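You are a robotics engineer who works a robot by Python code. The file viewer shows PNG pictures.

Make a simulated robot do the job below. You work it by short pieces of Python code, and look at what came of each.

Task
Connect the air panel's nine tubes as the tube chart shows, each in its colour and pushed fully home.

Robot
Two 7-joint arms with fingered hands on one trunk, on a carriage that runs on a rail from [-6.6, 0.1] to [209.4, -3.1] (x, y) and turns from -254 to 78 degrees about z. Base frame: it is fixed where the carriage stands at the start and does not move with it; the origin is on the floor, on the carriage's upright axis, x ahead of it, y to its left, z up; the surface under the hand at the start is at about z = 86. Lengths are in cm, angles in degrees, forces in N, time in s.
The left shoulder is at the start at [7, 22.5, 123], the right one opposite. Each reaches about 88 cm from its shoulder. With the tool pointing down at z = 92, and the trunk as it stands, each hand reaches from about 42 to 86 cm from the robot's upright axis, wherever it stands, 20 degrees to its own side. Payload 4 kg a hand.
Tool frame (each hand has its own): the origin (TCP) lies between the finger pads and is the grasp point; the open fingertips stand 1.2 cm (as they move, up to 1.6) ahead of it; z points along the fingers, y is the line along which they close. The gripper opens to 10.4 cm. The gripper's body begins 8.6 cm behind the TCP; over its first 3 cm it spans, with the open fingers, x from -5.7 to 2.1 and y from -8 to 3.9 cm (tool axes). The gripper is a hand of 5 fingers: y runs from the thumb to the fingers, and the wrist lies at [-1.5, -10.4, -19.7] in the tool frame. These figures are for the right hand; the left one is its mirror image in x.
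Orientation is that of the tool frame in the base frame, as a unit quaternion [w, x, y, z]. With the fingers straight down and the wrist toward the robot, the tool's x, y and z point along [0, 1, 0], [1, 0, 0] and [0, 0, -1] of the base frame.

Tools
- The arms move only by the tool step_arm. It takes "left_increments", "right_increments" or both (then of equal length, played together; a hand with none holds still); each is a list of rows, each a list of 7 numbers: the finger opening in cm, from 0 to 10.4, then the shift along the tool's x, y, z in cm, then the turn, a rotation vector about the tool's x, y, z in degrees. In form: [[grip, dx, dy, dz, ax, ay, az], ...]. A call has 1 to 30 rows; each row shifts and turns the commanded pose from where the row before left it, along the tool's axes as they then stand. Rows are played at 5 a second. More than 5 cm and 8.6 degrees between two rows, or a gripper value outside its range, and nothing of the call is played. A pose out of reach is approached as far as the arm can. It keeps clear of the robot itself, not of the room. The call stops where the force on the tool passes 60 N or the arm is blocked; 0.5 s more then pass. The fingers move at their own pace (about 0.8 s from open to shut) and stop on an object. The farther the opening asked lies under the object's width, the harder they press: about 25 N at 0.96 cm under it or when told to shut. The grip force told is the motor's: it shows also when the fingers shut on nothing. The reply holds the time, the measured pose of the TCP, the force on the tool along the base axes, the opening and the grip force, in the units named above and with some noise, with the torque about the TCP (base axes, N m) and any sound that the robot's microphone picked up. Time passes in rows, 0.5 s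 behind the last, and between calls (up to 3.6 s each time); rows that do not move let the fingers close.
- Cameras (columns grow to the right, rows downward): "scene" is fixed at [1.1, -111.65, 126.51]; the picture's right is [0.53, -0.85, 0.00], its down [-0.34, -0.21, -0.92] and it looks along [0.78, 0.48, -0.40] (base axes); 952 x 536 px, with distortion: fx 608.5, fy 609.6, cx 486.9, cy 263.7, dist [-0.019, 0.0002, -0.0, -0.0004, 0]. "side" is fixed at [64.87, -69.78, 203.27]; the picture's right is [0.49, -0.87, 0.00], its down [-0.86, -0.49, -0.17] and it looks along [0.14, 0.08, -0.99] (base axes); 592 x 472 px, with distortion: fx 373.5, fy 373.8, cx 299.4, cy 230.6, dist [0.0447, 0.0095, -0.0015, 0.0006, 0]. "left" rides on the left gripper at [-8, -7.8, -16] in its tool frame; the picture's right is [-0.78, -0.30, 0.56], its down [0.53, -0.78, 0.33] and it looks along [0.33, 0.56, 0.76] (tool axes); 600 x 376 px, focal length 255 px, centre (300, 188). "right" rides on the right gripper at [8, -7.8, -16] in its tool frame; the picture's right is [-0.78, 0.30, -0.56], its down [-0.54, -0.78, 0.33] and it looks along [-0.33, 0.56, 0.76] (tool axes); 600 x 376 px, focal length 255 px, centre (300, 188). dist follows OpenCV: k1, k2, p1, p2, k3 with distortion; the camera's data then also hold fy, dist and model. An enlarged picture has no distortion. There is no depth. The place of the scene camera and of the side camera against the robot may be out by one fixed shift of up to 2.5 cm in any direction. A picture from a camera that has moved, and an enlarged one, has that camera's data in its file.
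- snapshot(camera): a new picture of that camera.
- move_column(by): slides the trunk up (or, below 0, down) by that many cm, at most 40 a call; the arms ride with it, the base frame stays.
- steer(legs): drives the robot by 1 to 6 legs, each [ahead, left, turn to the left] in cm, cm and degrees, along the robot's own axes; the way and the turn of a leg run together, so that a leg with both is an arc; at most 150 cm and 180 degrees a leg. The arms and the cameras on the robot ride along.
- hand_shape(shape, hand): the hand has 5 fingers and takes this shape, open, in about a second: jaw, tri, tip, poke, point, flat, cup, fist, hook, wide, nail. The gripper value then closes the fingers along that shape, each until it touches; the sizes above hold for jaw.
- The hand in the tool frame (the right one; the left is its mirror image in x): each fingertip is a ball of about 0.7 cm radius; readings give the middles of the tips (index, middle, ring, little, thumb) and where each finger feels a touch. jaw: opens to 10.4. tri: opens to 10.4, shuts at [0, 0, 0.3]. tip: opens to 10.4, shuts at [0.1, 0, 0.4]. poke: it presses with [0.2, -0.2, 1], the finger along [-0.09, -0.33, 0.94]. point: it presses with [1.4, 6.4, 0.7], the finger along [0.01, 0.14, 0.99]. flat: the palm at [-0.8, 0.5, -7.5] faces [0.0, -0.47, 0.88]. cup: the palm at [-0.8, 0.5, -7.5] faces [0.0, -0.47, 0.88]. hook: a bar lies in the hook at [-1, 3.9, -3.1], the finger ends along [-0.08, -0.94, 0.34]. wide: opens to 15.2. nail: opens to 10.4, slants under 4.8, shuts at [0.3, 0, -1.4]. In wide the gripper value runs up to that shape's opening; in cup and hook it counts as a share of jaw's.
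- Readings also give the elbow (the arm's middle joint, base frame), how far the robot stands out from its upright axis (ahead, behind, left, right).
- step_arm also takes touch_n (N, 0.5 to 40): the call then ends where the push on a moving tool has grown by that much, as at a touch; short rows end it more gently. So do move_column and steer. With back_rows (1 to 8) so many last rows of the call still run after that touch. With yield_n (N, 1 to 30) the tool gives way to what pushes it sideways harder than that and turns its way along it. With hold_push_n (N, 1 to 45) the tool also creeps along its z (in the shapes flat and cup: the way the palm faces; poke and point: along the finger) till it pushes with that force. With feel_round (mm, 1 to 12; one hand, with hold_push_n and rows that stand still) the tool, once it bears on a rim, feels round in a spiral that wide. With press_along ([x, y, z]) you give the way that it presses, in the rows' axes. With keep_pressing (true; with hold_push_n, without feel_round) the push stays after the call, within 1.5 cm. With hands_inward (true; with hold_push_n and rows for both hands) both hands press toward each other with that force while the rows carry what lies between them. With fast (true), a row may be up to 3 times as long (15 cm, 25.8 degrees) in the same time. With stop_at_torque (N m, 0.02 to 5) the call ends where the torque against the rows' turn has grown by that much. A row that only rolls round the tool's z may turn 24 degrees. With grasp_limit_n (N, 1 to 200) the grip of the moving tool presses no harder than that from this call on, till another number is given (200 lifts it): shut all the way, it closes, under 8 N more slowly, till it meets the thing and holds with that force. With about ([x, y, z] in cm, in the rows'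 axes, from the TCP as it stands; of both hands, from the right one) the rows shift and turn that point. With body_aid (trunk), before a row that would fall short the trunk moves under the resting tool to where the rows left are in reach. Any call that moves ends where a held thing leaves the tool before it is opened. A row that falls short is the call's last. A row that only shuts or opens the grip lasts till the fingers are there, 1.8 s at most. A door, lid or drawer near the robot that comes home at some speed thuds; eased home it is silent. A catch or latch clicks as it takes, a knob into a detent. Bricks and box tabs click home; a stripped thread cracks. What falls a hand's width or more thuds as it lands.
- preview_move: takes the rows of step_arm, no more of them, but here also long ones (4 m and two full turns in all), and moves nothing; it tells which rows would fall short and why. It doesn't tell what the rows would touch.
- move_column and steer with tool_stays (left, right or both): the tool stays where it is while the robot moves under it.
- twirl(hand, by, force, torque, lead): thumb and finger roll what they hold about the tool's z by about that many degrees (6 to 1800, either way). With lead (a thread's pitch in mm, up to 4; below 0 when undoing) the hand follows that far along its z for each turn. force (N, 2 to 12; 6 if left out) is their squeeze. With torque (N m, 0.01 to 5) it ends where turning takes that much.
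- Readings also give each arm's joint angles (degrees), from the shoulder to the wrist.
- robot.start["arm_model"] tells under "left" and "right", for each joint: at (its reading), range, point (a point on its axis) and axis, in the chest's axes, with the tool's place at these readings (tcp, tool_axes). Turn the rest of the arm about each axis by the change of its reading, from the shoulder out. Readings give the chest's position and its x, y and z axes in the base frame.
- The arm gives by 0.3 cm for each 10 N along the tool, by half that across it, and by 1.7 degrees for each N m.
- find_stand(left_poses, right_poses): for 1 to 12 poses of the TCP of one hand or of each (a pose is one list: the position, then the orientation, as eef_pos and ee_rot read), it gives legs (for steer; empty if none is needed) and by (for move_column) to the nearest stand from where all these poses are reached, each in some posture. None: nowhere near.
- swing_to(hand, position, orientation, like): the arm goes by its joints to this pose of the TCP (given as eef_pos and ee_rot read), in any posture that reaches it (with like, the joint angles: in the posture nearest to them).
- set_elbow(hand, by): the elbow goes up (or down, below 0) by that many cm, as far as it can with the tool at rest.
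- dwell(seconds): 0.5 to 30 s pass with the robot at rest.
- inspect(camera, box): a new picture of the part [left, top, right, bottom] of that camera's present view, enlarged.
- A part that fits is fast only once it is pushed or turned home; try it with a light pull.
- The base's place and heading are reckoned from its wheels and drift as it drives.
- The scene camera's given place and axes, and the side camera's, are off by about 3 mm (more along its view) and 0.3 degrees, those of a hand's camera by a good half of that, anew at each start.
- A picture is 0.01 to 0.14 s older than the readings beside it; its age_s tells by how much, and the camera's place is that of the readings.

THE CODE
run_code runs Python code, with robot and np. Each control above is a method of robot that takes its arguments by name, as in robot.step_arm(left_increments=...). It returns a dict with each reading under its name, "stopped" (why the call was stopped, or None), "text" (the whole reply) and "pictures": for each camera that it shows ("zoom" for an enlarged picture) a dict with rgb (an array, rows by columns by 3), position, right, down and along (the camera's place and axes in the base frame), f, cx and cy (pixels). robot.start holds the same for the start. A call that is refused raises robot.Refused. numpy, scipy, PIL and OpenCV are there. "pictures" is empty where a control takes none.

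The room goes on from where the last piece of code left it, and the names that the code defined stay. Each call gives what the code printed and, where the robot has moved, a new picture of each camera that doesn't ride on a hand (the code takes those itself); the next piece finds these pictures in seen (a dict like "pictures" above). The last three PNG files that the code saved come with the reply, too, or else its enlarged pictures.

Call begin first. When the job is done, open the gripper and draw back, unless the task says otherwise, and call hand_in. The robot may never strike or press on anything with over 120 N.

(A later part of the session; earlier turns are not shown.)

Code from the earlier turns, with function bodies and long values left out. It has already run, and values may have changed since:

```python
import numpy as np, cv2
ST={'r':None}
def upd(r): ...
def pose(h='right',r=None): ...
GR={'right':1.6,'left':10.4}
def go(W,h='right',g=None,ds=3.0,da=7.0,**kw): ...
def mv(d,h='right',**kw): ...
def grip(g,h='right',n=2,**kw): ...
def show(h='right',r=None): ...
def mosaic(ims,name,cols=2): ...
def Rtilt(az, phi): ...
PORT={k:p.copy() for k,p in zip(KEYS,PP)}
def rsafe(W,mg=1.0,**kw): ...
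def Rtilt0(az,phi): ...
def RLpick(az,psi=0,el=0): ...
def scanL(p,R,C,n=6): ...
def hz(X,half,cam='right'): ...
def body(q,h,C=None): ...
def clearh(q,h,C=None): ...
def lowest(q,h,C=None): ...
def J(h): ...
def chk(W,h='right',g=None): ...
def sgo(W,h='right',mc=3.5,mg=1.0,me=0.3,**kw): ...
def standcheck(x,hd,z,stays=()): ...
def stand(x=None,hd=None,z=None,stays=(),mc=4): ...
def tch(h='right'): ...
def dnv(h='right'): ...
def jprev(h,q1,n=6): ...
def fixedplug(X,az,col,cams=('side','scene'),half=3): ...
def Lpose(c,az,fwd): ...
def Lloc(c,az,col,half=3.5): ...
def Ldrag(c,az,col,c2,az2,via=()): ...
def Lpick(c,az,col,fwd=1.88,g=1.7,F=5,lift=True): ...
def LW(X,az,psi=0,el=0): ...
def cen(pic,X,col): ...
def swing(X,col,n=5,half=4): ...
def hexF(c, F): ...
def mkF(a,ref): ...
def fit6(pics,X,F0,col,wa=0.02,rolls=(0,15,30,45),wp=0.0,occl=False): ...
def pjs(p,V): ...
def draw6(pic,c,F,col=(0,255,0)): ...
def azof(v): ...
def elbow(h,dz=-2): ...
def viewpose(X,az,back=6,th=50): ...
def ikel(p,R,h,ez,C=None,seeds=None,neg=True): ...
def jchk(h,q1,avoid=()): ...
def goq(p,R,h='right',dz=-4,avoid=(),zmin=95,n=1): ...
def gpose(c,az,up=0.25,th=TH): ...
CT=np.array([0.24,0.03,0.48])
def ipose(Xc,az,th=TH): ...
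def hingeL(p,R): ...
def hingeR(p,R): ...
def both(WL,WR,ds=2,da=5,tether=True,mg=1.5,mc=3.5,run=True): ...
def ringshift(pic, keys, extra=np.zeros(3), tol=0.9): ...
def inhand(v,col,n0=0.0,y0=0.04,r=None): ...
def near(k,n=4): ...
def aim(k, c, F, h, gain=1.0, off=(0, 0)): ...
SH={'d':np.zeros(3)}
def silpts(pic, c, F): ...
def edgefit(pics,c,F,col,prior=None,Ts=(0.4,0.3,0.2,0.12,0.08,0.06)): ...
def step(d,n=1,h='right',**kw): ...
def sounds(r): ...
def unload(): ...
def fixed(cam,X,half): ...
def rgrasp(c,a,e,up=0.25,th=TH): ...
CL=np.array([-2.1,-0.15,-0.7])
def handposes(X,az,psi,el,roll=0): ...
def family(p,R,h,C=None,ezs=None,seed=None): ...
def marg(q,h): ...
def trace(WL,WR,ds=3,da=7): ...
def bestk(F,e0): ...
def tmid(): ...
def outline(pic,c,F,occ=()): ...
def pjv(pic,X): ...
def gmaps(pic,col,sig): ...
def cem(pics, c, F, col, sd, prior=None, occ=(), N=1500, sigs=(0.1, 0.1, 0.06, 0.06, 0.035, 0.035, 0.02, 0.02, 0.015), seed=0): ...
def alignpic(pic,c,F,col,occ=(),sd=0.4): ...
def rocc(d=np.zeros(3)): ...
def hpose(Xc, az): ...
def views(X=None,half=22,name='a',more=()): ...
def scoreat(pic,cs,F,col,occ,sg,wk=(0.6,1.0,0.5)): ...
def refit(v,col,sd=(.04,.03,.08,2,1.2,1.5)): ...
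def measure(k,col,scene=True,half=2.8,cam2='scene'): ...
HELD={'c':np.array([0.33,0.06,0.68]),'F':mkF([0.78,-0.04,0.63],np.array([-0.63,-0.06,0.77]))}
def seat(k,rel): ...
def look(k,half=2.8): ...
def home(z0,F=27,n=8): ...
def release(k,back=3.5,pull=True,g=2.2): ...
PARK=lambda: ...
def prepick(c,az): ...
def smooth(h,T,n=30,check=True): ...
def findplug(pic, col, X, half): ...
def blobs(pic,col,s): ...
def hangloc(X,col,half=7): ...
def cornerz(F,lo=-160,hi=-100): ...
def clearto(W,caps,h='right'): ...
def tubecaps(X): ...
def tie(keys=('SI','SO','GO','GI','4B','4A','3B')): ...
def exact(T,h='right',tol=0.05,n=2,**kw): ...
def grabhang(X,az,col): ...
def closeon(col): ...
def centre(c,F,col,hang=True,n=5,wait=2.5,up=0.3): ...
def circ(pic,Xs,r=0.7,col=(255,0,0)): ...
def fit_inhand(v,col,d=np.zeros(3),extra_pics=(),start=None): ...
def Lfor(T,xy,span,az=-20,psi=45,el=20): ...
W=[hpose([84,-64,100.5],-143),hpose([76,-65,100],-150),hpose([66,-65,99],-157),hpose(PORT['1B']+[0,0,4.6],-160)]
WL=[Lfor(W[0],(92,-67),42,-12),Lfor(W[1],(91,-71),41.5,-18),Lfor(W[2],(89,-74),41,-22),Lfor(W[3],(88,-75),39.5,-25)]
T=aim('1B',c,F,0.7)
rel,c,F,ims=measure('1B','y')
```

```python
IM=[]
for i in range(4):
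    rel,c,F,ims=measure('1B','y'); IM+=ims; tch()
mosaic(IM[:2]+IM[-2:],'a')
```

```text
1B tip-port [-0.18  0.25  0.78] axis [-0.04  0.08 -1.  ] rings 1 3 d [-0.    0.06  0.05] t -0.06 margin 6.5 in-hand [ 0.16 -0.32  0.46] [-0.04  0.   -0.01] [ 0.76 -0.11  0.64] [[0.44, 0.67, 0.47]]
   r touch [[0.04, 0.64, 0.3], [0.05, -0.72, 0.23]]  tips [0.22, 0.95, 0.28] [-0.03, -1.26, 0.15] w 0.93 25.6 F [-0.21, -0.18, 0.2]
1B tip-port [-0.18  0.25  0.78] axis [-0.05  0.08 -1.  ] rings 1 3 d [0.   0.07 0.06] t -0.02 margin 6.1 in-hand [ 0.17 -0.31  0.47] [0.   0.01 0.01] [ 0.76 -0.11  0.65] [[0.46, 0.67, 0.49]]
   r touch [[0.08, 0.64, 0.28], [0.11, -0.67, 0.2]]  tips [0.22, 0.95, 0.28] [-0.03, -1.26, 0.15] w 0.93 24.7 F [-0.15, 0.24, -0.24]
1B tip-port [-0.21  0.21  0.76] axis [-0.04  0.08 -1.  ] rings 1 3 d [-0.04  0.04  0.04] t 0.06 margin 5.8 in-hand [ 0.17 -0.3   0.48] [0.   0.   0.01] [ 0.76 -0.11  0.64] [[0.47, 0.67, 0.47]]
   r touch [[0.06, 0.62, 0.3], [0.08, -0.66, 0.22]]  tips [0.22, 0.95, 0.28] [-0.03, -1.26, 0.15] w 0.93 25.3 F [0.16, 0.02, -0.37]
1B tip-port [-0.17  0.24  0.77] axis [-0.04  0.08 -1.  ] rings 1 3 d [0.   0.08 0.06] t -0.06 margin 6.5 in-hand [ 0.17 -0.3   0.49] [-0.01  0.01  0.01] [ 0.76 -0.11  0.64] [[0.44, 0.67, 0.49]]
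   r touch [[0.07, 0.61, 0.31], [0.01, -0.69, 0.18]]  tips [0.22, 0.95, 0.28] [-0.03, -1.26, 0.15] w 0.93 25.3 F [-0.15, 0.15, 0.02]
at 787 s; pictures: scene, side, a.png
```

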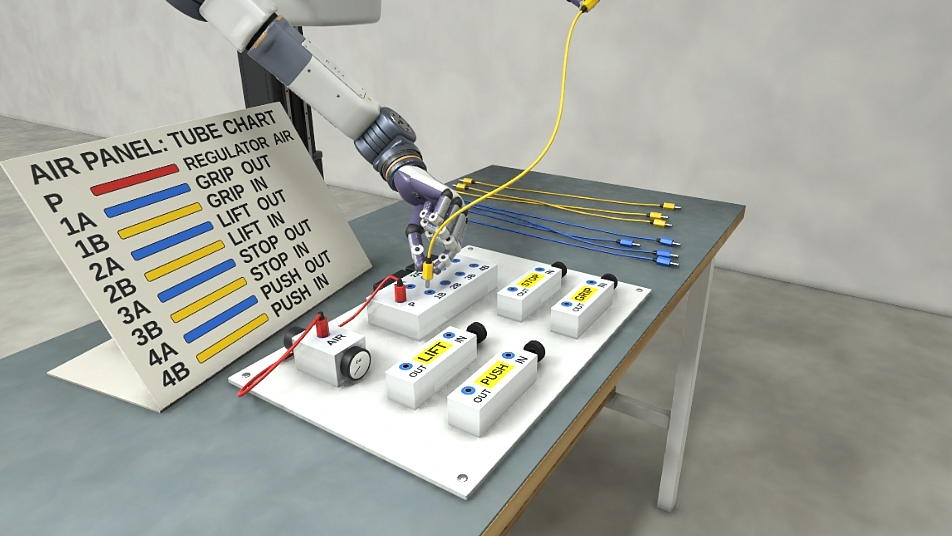

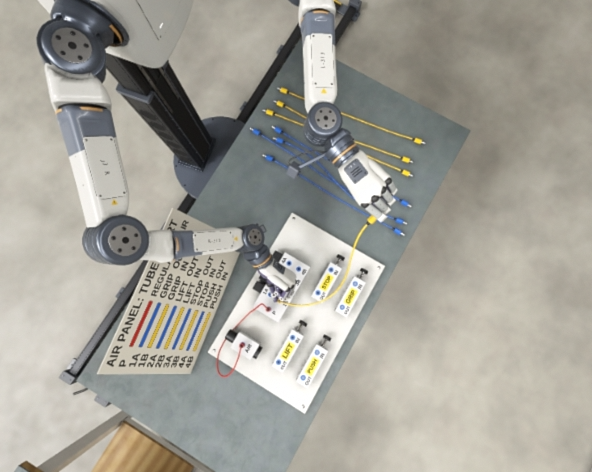

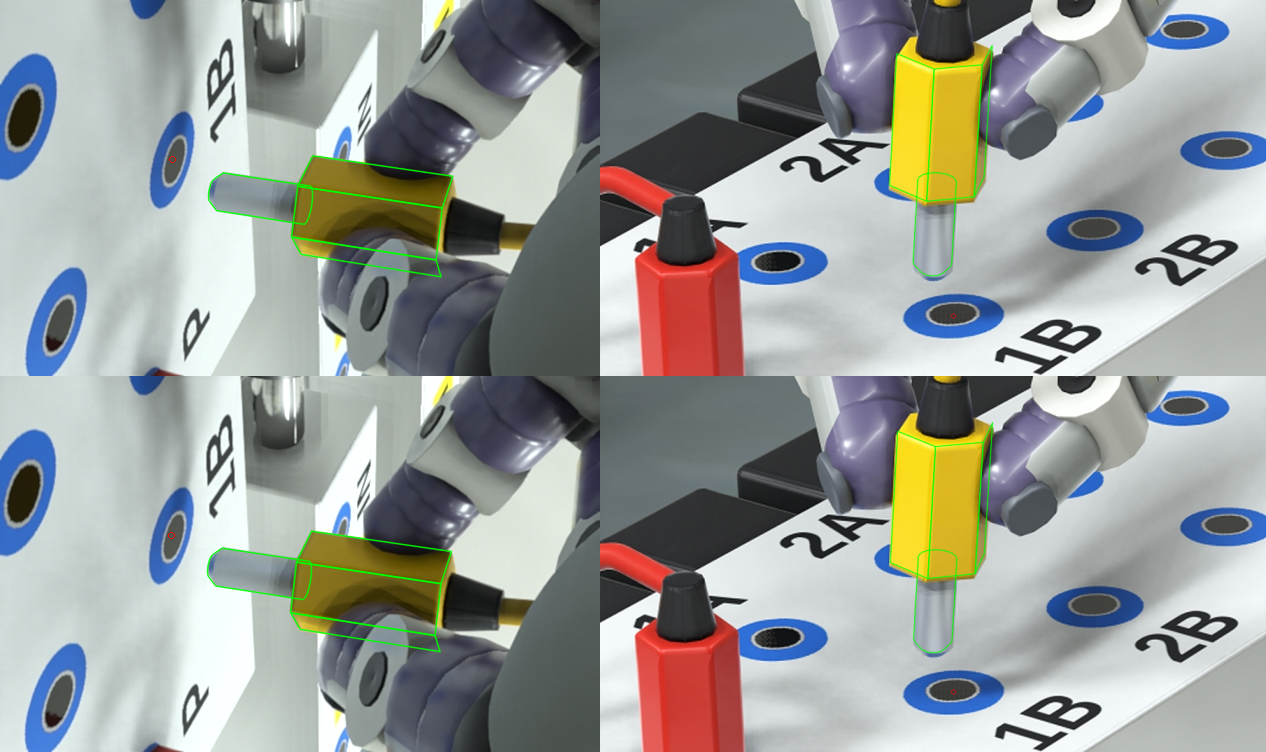

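```python
def line(k,col,c,F,h=0.6,n=3,**kw):
    for i in range(n):
        go([aim(k,c,F,h)],ds=0.5,da=1.5); upd(robot.dwell(seconds=1.5)); rel,c,F,ims=measure(k,col,**kw)
        if np.hypot(*F[:2,2])<0.04 and np.hypot(*rel[:2])<0.25: break
    return rel,c,F,ims
def seat(k,rel):
    z0=pose()[0][2]-rel[2]
    step([-rel[0],-rel[1],-(rel[2]-0.3)],n=2)
    r=step([0,0,-1.5],n=10,touch_n=4); dep=z0-pose()[0][2]; print('depth',round(dep,2),r['right_ft_force'])
    kw={} if dep>0.45 else {'feel_round':2}
    r=upd(robot.step_arm(right_increments=[[0]*7]*10,hold_push_n=8,press_along=dnv(),**kw)); dep=z0-pose()[0][2]; print('depth',round(dep,2),r['right_ft_force'],kw,sounds(r))
    return z0,dep
rel,c,F,ims=line('1B','y',c,F)
z0,dep=seat('1B',rel-[0,0,0.05]); tch(); mosaic(ims+look('1B'),'a')
```

```text
1B tip-port [ 0.06 -0.16  0.52] axis [ 0.02 -0.04 -1.  ] rings 1 3 d [-0.08  0.07  0.  ] t 0.14 margin 6.5 in-hand [ 0.24 -0.27  0.52] [0.07 0.02 0.03] [ 0.76 -0.07  0.64] [[0.45, 0.65, 0.41]]
STOPPED: stopped in row 9 (right hand): the force on the tool changed by as much as was asked; the commanded pose now lies on the row's line, as far along as the tool got
depth 0.69 [-0.1, 0.1, -2.5]
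depth 1.22 [0.7, 0.7, 7.8] {} []
   r touch [[0.13, 0.62, 0.27], [0.02, -0.65, 0.16]]  tips [0.03, 0.94, 0.31] [0.06, -1.14, 0.22] w 0.95 24.4 F [0.61, 0.76, 5.15]
at 796 s; pictures: scene, side, a.png
```

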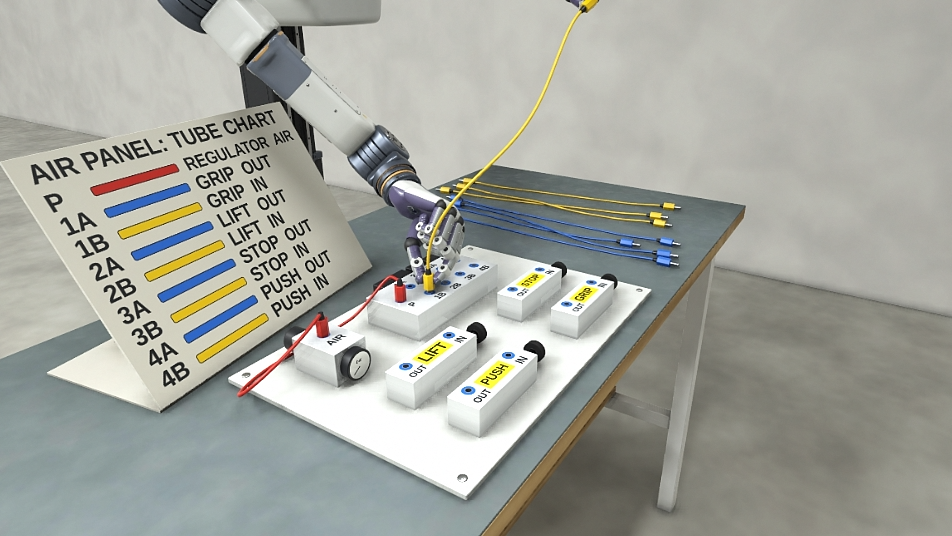

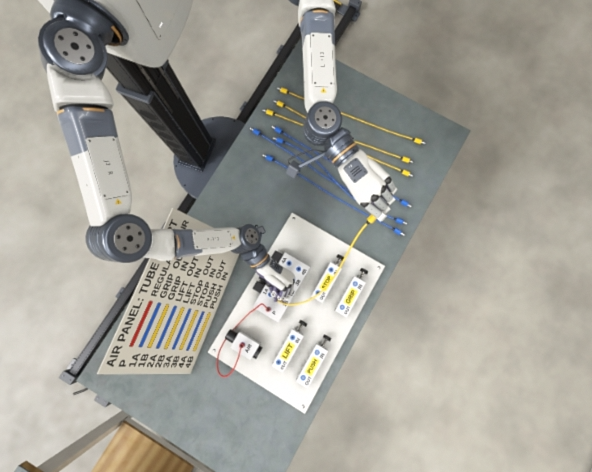

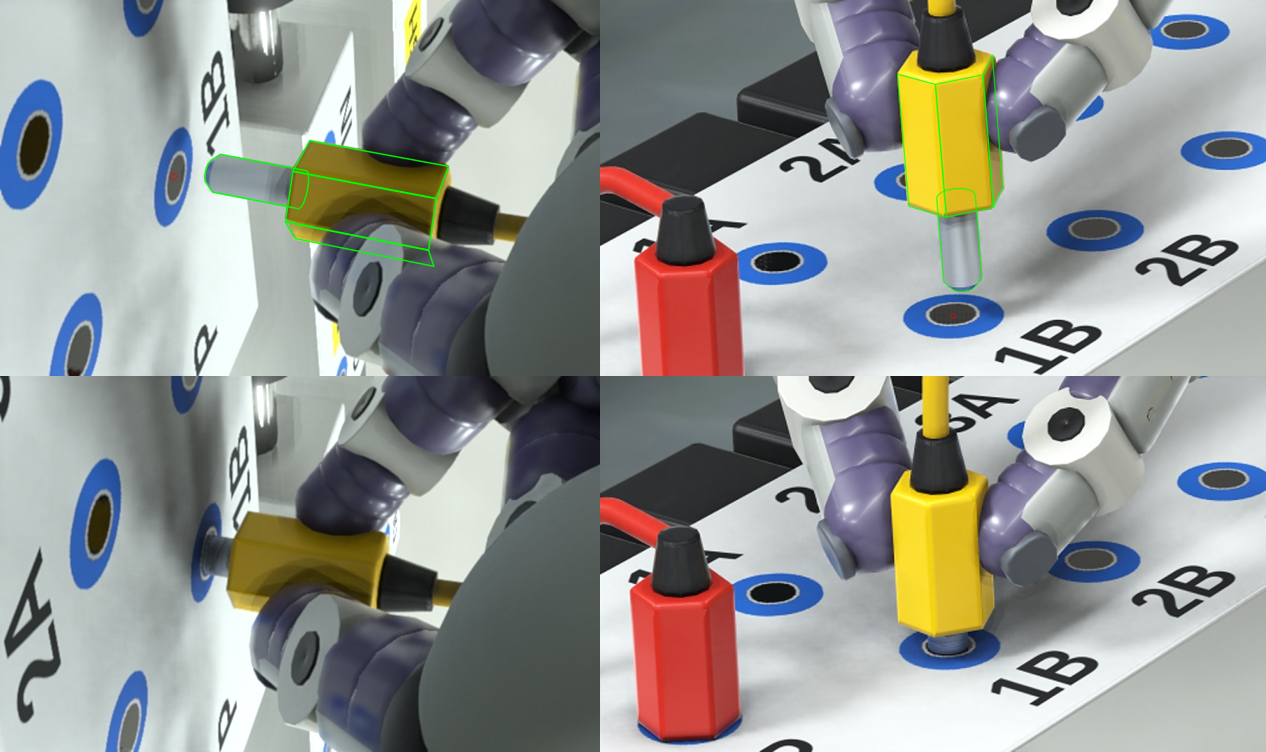

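```python
mv([0,0,-1.0],'left'); ok=home(z0); tch(); print(unload()); mosaic(look('1B'),'a')
```

```text
miss 0.36 0.1
push 27 depth 2.34 [2.4, 4.5, 20.1] ['heard: snap']
   r touch [[0.13, 0.6, 0.29], [-0.49, -0.63, 0.1]]  tips [0.05, 1.01, 0.38] [-0.66, -1.07, 0.07] w 0.95 25.4 F [1.59, 3.07, 16.74]
[3.09 1.26 1.08]
at 804 s; pictures: scene, side, a.png
```

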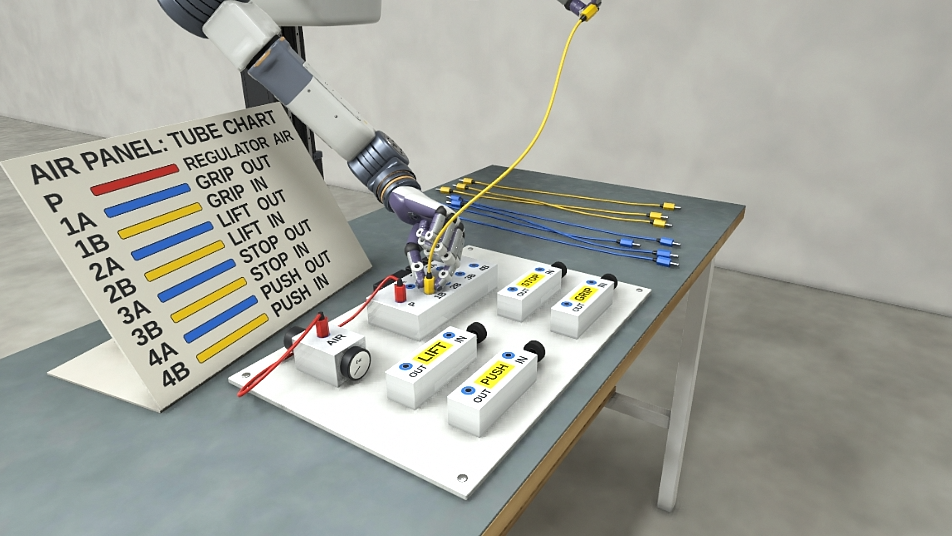

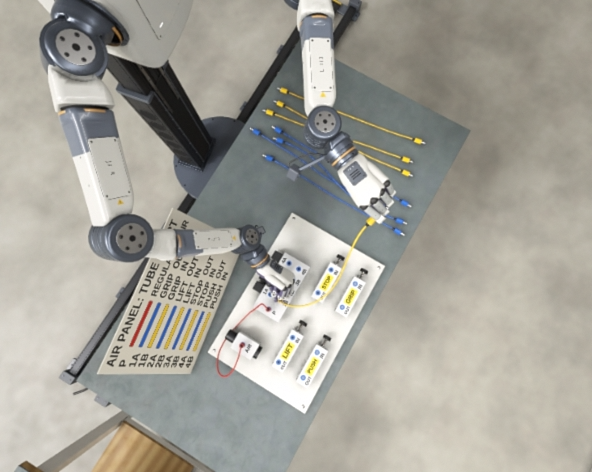

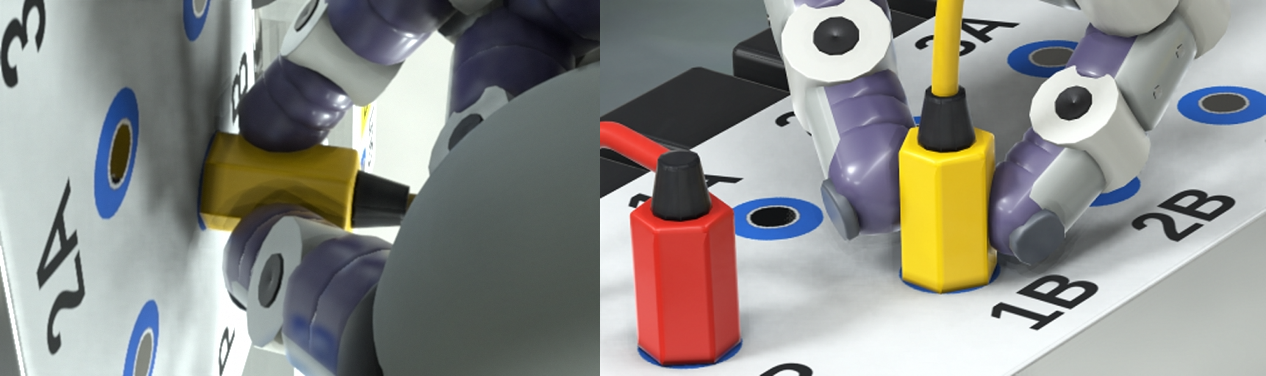

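```python
release('1B')
XH=np.array([91,-70,116.]); (pl,Rl),(pr,Rr)=handposes(XH,-10,55,-10)
p,R=pose()
W=[(p+[0,4,6],R),(np.array([64,-56,112.]),Rtilt(180,20)),(np.array([72,-58,123.]),Rtilt0(0,15)),(pr-Rr[:,2]*11+[0,2,3],Rr),(pr-Rr[:,2]*7,Rr)]
WL=[None,None,(pl,Rl),None,None]
trace(WL,W); print(both(WL,W,run=False))
```

```text
STOPPED: stopped in row 5 (right hand): the force on the tool changed by as much as was asked; the commanded pose now lies on the row's line, as far along as the tool got
pull [2.82, 0.39, -1.24] rose 0.03
   r touch None  tips [0.04, 1.82, 0.41] [0.01, -1.94, 0.3] w 2.35 0.0 F [-0.3, 0.0, 0.0]
0 gap 15.2 ((4, 1), 3) 3 chart 5.1 err 0.0 |q6| 62 jm 9 L [82, -14, -91, 53, 0, -36, 66] R [60, 72, -104, 108, -10, -66, 62]
1 gap 6.9 ((4, 4), 6) 6 chart 7.2 err 0.0 |q6| 64 jm 9 L [82, -14, -91, 53, 0, -36, 66] R [74, 87, -91, 119, 38, -65, 52]
2 gap 5.6 ((4, 4), 1) 5 chart 18.3 err 0.0 |q6| 54 jm 12 L [57, -6, -85, 66, -40, -53, 109] R [84, 90, -82, 115, 79, -54, 43]
3 gap 14.5 ((3, 3), 7) 7 chart 21.9 err 0.0 |q6| 60 jm 17 L [57, -6, -85, 66, -40, -53, 109] R [91, 48, -79, 63, 98, -82, 58]
4 gap 10.5 ((3, 3), 3) 3 chart 20.9 err 0.0 |q6| 75 jm 17 L [57, -6, -85, 66, -40, -53, 109] R [86, 46, -81, 63, 97, -75, 59]
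{'chart': 5.0, 'err': 0.0, 'gap': 5.7, 'low': 100.3, 'span': 36.0}
at 809 s; pictures: scene, side
```

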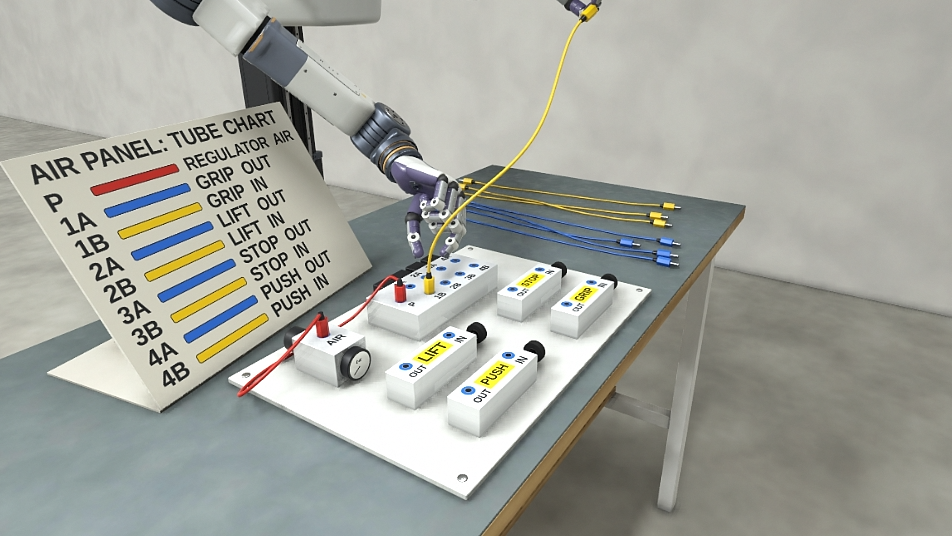

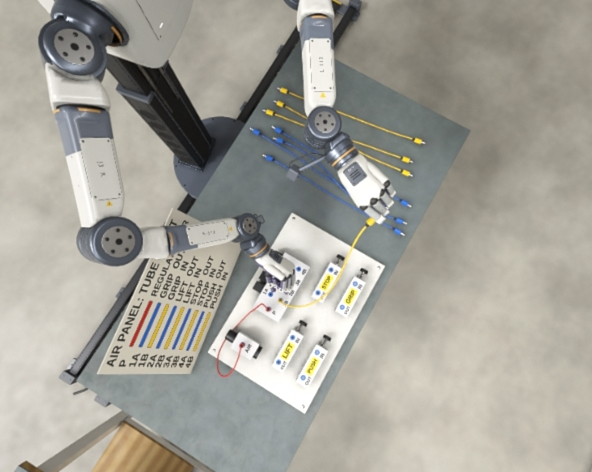

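```python
GR['right']=2.6; both(WL[:3],W[:3],tether=False); a1=fixed('scene',[76,-66,108],20); both(WL[3:],W[3:],tether=False); upd(robot.dwell(seconds=1.5)); tch('left')
pL,RL=pose('left'); c0=pL+RL@CL; v=hz(c0,3); c,F,e,o=fit6([v],c0,mkF(RL[:,0],-RL[:,1]),'y',wa=0.005,rolls=(0,-20,20)); print(RL.T@(c-pL),'a',RL.T@F[:,2],'e',RL.T@bestk(F,-RL[:,1]),round(e,3))
views([76,-66,108],20,more=[a1,draw6(v,c,F)])
```

```text
l touch [[-0.21, 0.0, -0.92], [-0.3, -0.56, -1.07]]  tips [-0.4, 0.54, -1.47] [-0.34, -0.98, -1.53] w 0.01 14.7 F [-0.11, -0.06, -0.03]
[-1.95 -0.08 -1.04] a [ 0.98 -0.01 -0.19] e [-0.02 -1.   -0.02] 0.012
at 819 s; pictures: scene, side, a.png
```

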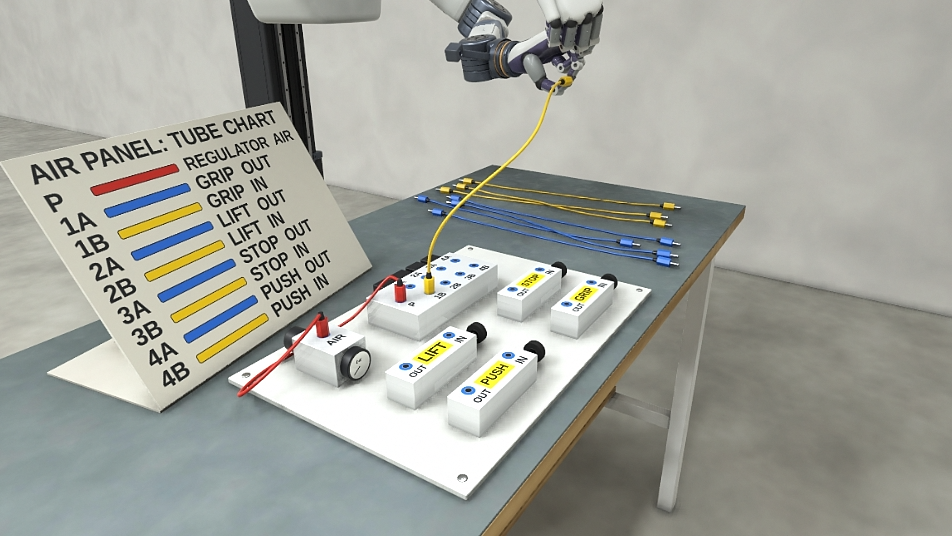

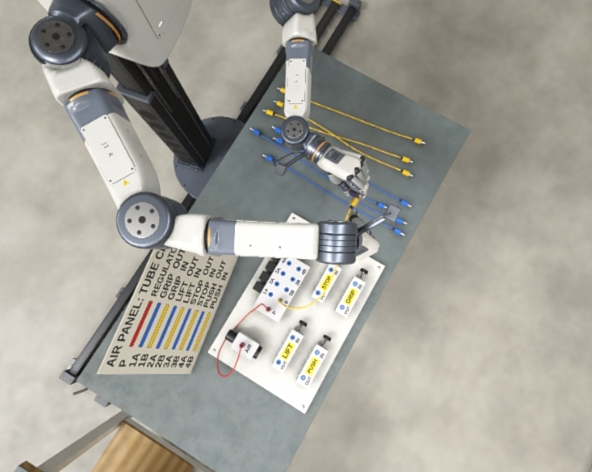

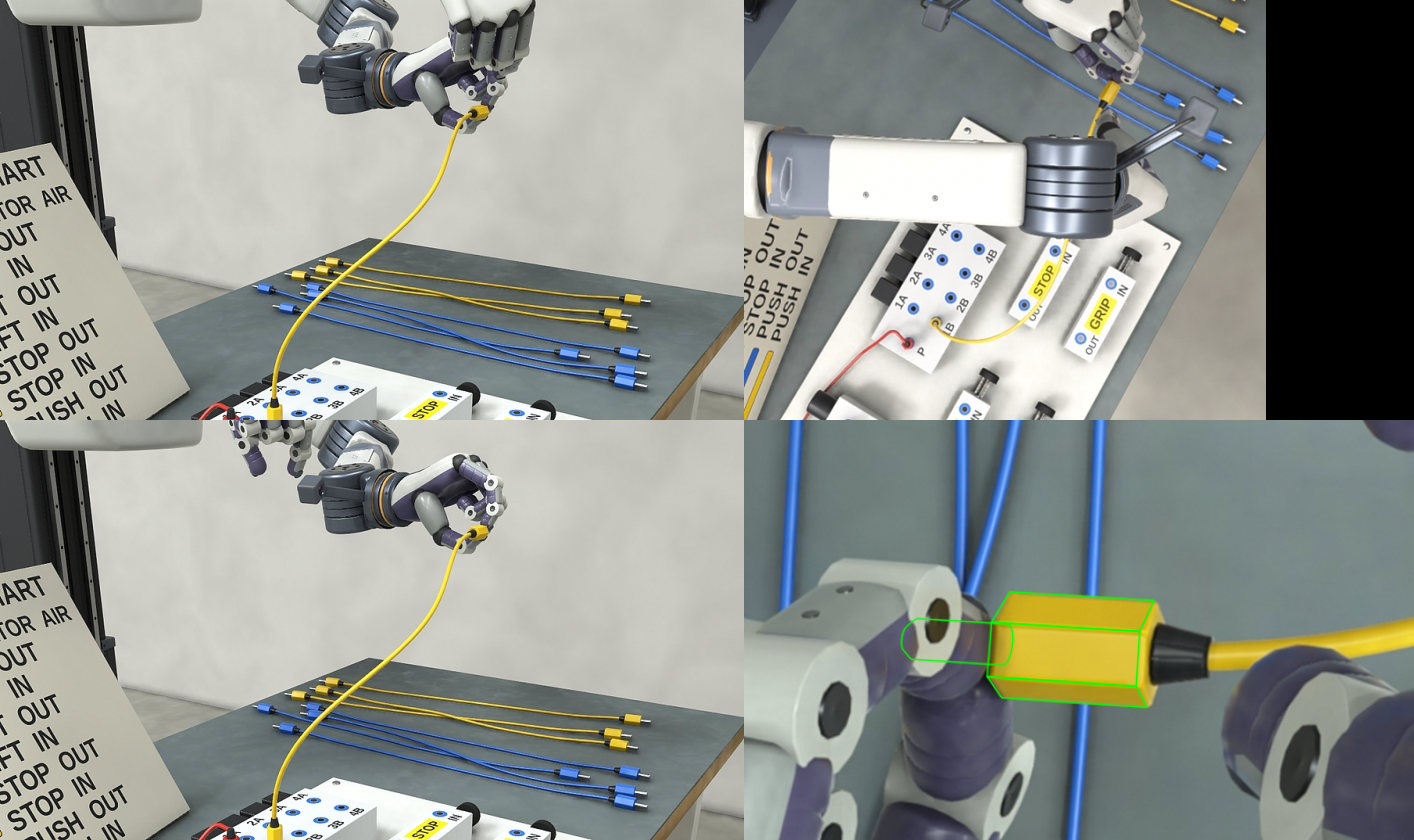

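```python
def takeover(c,F,col):
    pL,RL=pose('left'); e=bestk(F,-RL[:,1]); pr,Rr=rgrasp(c,F[:,2],e)
    sgo([(pr-Rr[:,2]*4.5,Rr),(pr-Rr[:,2]*2.4,Rr)],ds=1.2,da=3); upd(robot.dwell(seconds=0.7))
    v=hz(c,2.8); c,F,er,o=fit6([v],c,mkF(F[:,2],e),col,wa=0.005,rolls=(0,-15,15)); print('in left',RL.T@(c-pL),RL.T@F[:,2],round(er,3))
    if er>0.03: mosaic([draw6(v,c,F)],'a'); raise RuntimeError('poor fit')
    e=bestk(F,e); pr,Rr=rgrasp(c,F[:,2],e); sgo([(pr-Rr[:,2]*1.3,Rr),(pr,Rr)],ds=0.5,da=2,touch_n=3)
    return centre(c,F,col,hang=False,wait=0.6)
def closeon(col):
    grip(1.9)
    for F_ in (4,10,18,25): grip(0,n=2,grasp_limit_n=F_)
    tch(); t=ST['r']['right_touch']
    if not(t and t[0] and t[4]) or ST['r']['right_grip_width']<0.5: raise RuntimeError('poor grasp')
def letgo(col):
    grip(2.0,'left',n=2); pL,RL=pose('left'); sgo([(pL+RL@[1.0,0,-0.8],RL),(pL+RL@[5,0,-4],RL)],'left',ds=1.0); upd(robot.dwell(seconds=1)); tch()
    p,R=pose(); v=hz(p+R@CT,2.8); ct,Ft,sc=fit_inhand(v,col); l=hz(p+R@ct,3,'left')
    l2,dl,F2,sc2=alignpic(l,p+R@ct,R@Ft,col,rocc()); ct,Ft,sc=fit_inhand(v,col,extra_pics=[l2],start=(ct,Ft)); HELD['c'],HELD['F']=ct,Ft
    print('held',ct,Ft[:,2],sc,'left offset',pose('left')[1].T@dl); return [draw6(v,p+R@ct,R@Ft),draw6(l2,p+R@ct,R@Ft)]
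c,F=takeover(c,F,'y'); closeon('y'); ims=letgo('y'); mosaic(ims,'a')
```

```text
in left [-2.07 -0.32 -1.06] [ 0.98 -0.04 -0.19] 0.017
  centre: along -0.1 y 0.06 N 0.1 turn 3.3 fit 0.021
  centre: along 0.05 y 0.11 N -0.1 turn 3.4 fit 0.019
  centre: along -0.02 y -0.03 N 0.03 turn 2.8 fit 0.02
   r touch [[0.1, 0.74, 0.49], [0.14, -0.46, 0.24]]  tips [0.09, 1.24, 0.53] [0.08, -0.87, 0.15] w 0.57 24.7 F [-0.69, -1.12, -0.14]
miss 0.33 0.2
   r touch [[0.07, 0.78, 0.42], [0.22, -0.54, 0.3]]  tips [0.19, 1.25, 0.39] [0.23, -0.99, 0.19] w 0.51 25.1 F [-0.03, -0.35, 0.1]
held [ 0.38 -0.08  0.58] [0.8  0.06 0.59] [[0.63, 0.46, 0.37], [0.68, 0.69, 0.39]] left offset [-0.38  0.05  0.16]
at 836 s; pictures: scene, side, a.png
```

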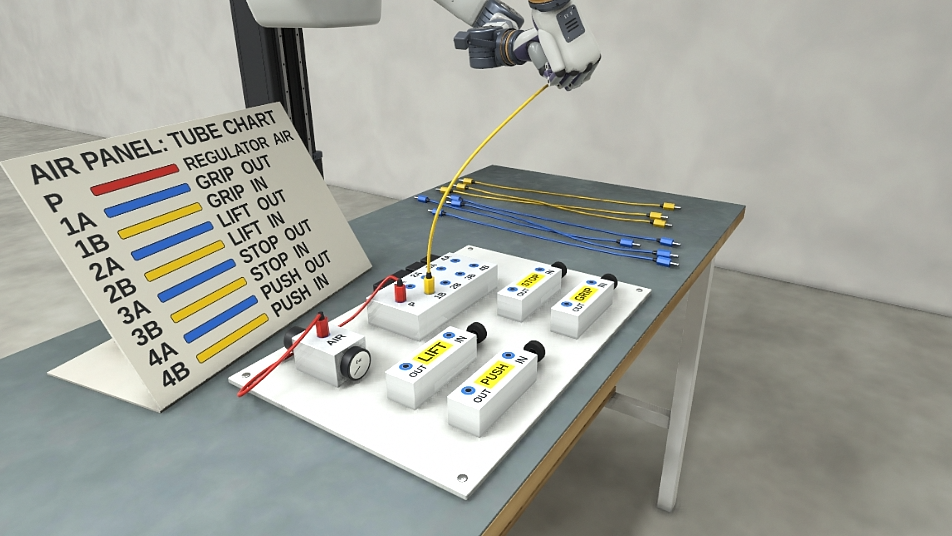

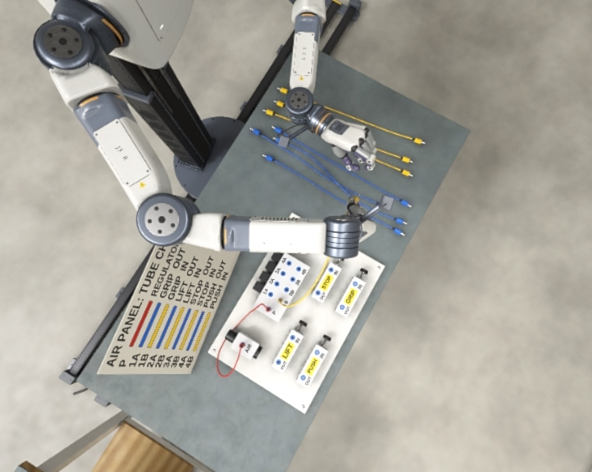

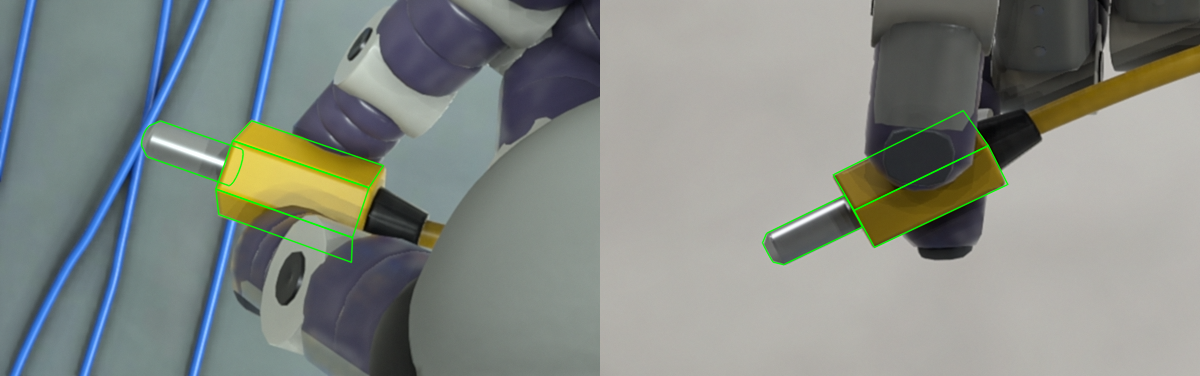

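```python
LAWAY=lambda:LW([ST['r']['robot x, y, heading'][0]+10,-56,118],-10,45,0)
W=[None,(np.array([83,-73,116.]),Rtilt0(0,5)),hpose([76,-78,112],-170),hpose([72,-86,104],-160),hpose(PORT['GI']+[0,0,4.6],-155)]
WL=[LAWAY(),None,None,None,None]
trace(WL,W); print(chk(W[1:]+[hpose(PORT['GI']+[0,0,0.5],-155)]))
```

```text
0 gap 14.4 ((3, 3), 1) 7 chart 18.0 err 0.0 |q6| 74 jm 24 L [60, 36, -88, 120, -21, -64, 88] R [78, 43, -77, 62, 101, -74, 50]
1 gap 23.5 ((3, 4), 8) 8 chart 18.3 err 0.0 |q6| 58 jm 24 L [60, 36, -88, 120, -21, -64, 88] R [82, 55, -86, 87, 61, -58, 52]
2 gap 18.6 ((3, 4), 6) 9 chart 19.4 err 0.0 |q6| 61 jm 24 L [60, 36, -88, 120, -21, -64, 88] R [85, 35, -107, 71, 30, -75, 36]
3 gap 22.0 ((3, 1), 1) 4 chart 17.0 err 0.0 |q6| 45 jm 24 L [60, 36, -88, 120, -21, -64, 88] R [75, 27, -108, 39, 30, -45, 27]
4 gap 23.6 ((4, 0), 4) 4 chart 13.8 err 0.0 |q6| 44 jm 24 L [60, 36, -88, 120, -21, -64, 88] R [68, 24, -110, 43, 18, -44, 41]
{'chart': 12.8, 'err': 0.0, 'gap': 1.7, 'low': 94.7, 'jm': 25.6, 'q': [62, 17, -111, 28, 17, -37, 43], 'pv': 'every row is in reach'}
at 836 s; pictures: scene, side
```

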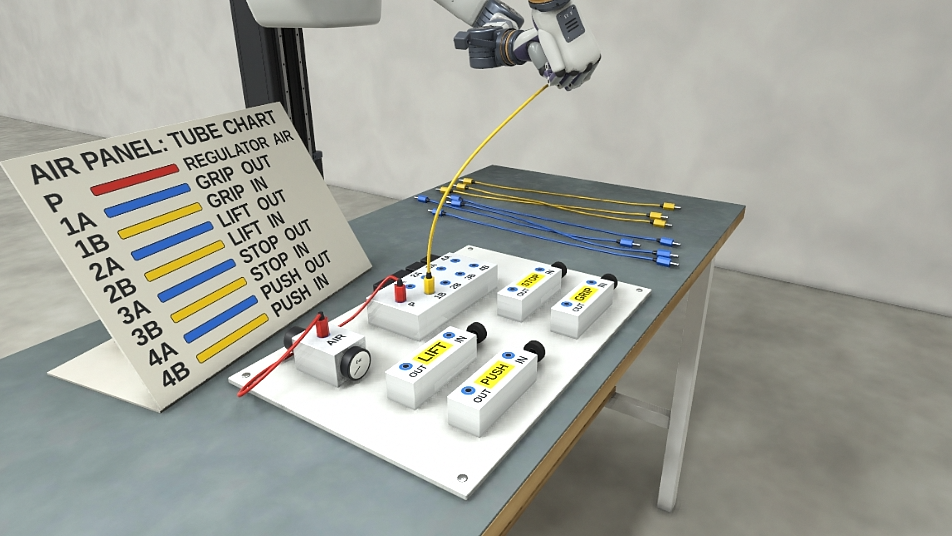

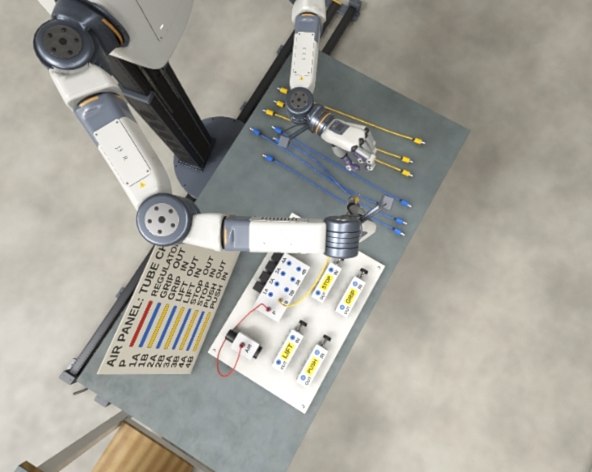

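```python
sgo([LAWAY()],'left')
W=[(np.array([84,-74,112.]),Rtilt0(0,5)),hpose([78,-80,105],-165),hpose([76,-83,99],-150)]
sgo(W,ds=1.5,da=4); tch(); stand(z=136,stays=('right',)); sgo([hpose(PORT['GI']+[0,0,4.6],-148)],ds=1,da=3); upd(robot.dwell(seconds=1.5)); show()
rel,c,F,ims=measure('GI','y',half=3.2)
views([68,-72,98],17,more=ims)
```

```text
r touch [[0.07, 0.8, 0.42], [0.04, -0.45, 0.24]]  tips [0.15, 1.07, 0.46] [0.07, -1.02, 0.26] w 0.5 24.3 F [-0.4, 0.1, 0.3]
right p [ 76.57 -82.07  95.52] z [-0.71 -0.39 -0.59] y [ 0.52 -0.85 -0.06] F [0.13, -0.35, 0.04] w 0.53 24.9 q [73.4, 32.3, -112.5, 56.1, 16.2, -43.3, 39.2] el [70.13, -43.03, 126.81] base [103.48, -1.89, -80.3] 135.79
GI tip-port [0.04 0.24 2.12] axis [-0.04  0.09 -0.99] rings 1 1 d [ 0.22  0.07 -0.14] t 0.26 margin 23.1 in-hand [ 0.06 -0.19  0.48] [-0.32 -0.11 -0.1 ] [ 0.81 -0.04  0.58] [[0.45, 0.68, 0.4]]
at 852 s; pictures: scene, side, a.png
```

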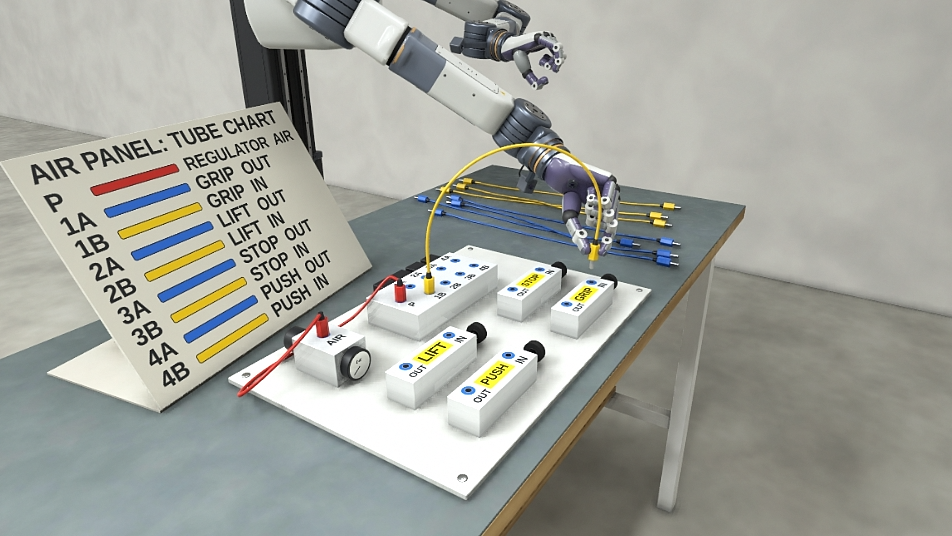

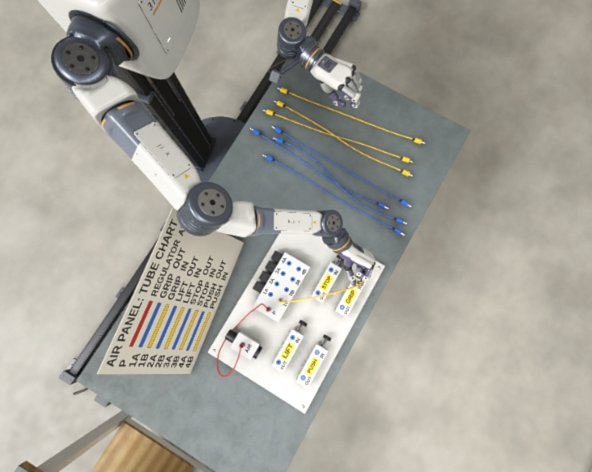

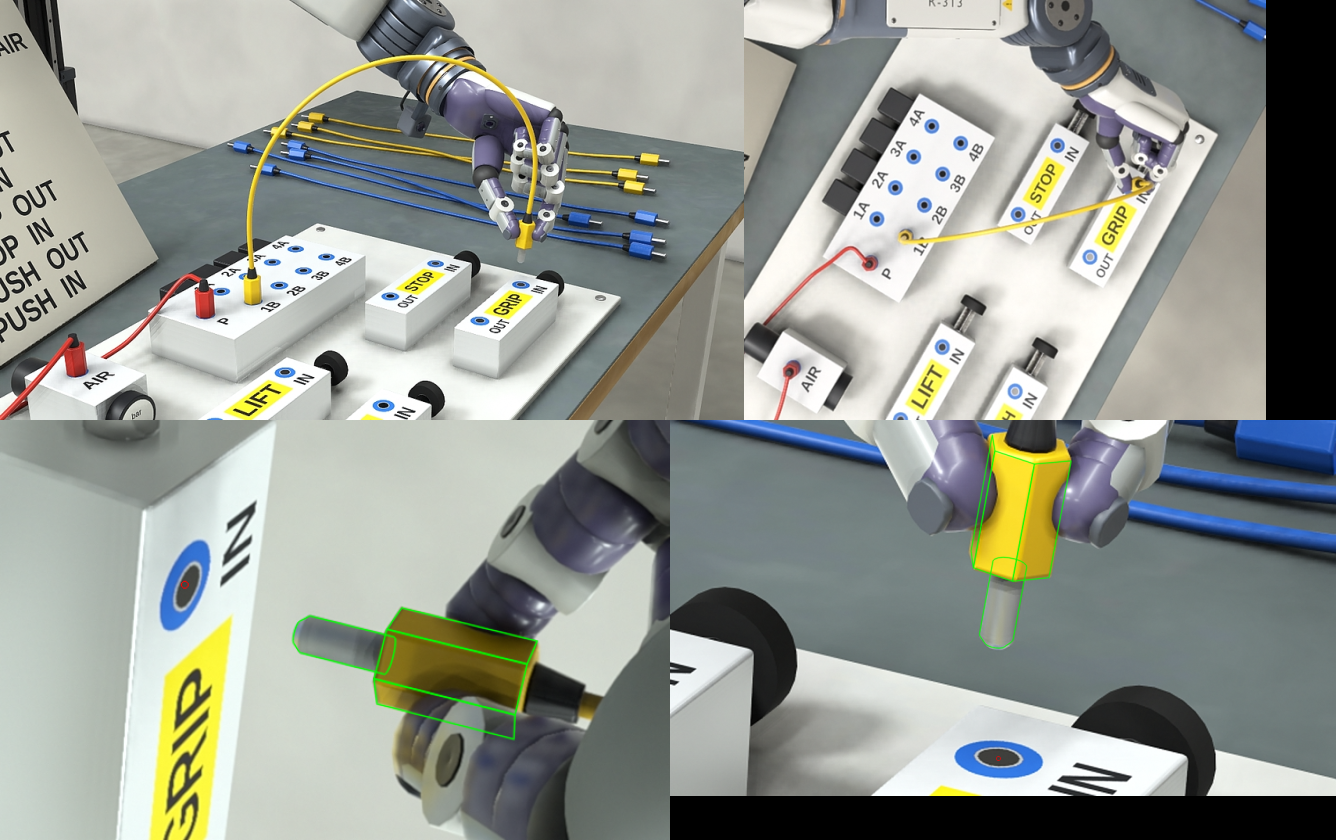

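```python
rel,c,F,ims=line('GI','y',c,F)
z0,dep=seat('GI',rel-[0,0,0.05]); tch(); mosaic(ims+look('GI'),'a')
```

```text
GI tip-port [ 0.07 -0.07  0.69] axis [-0.01  0.01 -1.  ] rings 1 1 d [ 0.16  0.07 -0.07] t -0.16 margin 17.0 in-hand [ 0.15 -0.04  0.46] [ 0.1   0.15 -0.02] [ 0.81 -0.06  0.58] [[0.46, 0.69, 0.43]]
STOPPED: stopped in row 9 (right hand): the force on the tool changed by as much as was asked; the commanded pose now lies on the row's line, as far along as the tool got
depth 0.53 [0.5, -0.6, 0.5]
depth 1.03 [0.4, -1.7, 6.8] {} []
   r touch [[0.13, 0.76, 0.42], [-0.08, -0.43, 0.29]]  tips [0.15, 1.07, 0.46] [0.01, -1.02, 0.13] w 0.53 25.5 F [0.94, -1.06, 5.06]
at 860 s; pictures: scene, side, a.png
```

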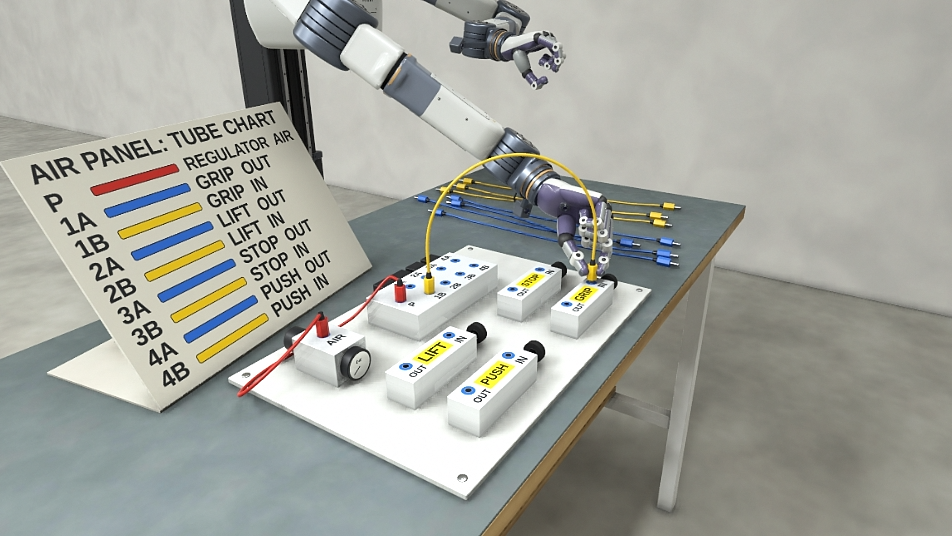

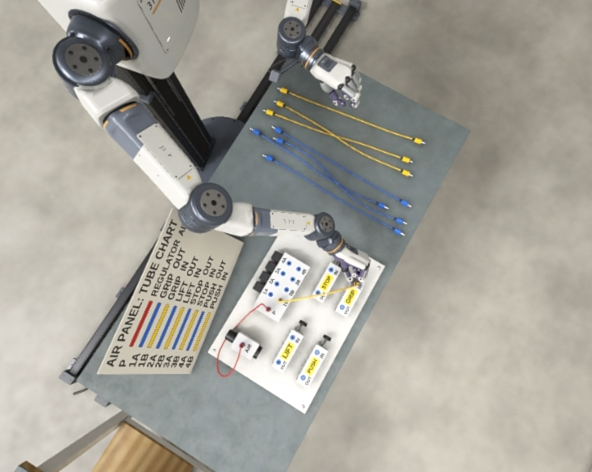

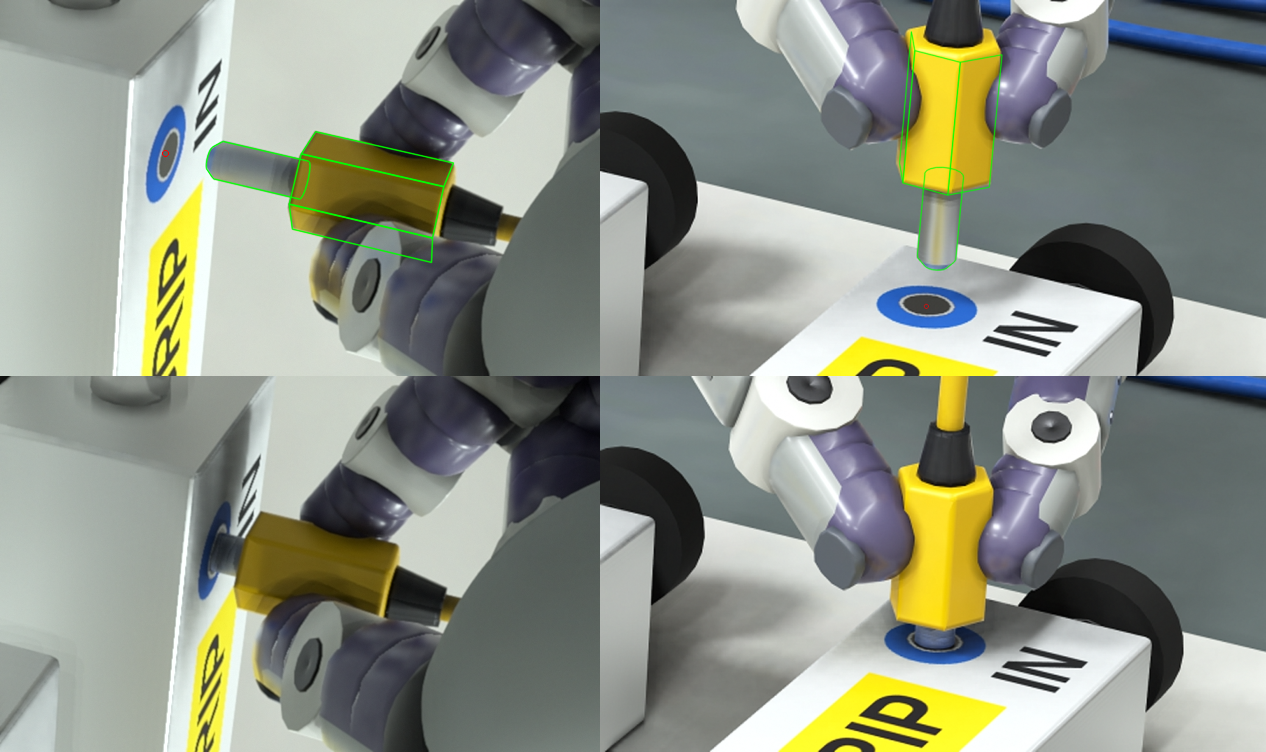

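```python
ok=home(z0); tch(); print(unload()); mosaic(look('GI'),'a')
```

```text
push 27 depth 2.16 [3.1, 4.0, 24.6] ['heard: snap']
   r touch [[0.02, 0.96, 0.51], [-0.57, -0.43, 0.22]]  tips [0.19, 1.19, 0.4] [-0.62, -0.84, 0.17] w 0.52 24.9 F [1.56, 1.72, 17.08]
[ 2.88 -0.01  2.19]
at 868 s; pictures: scene, side, a.png
```

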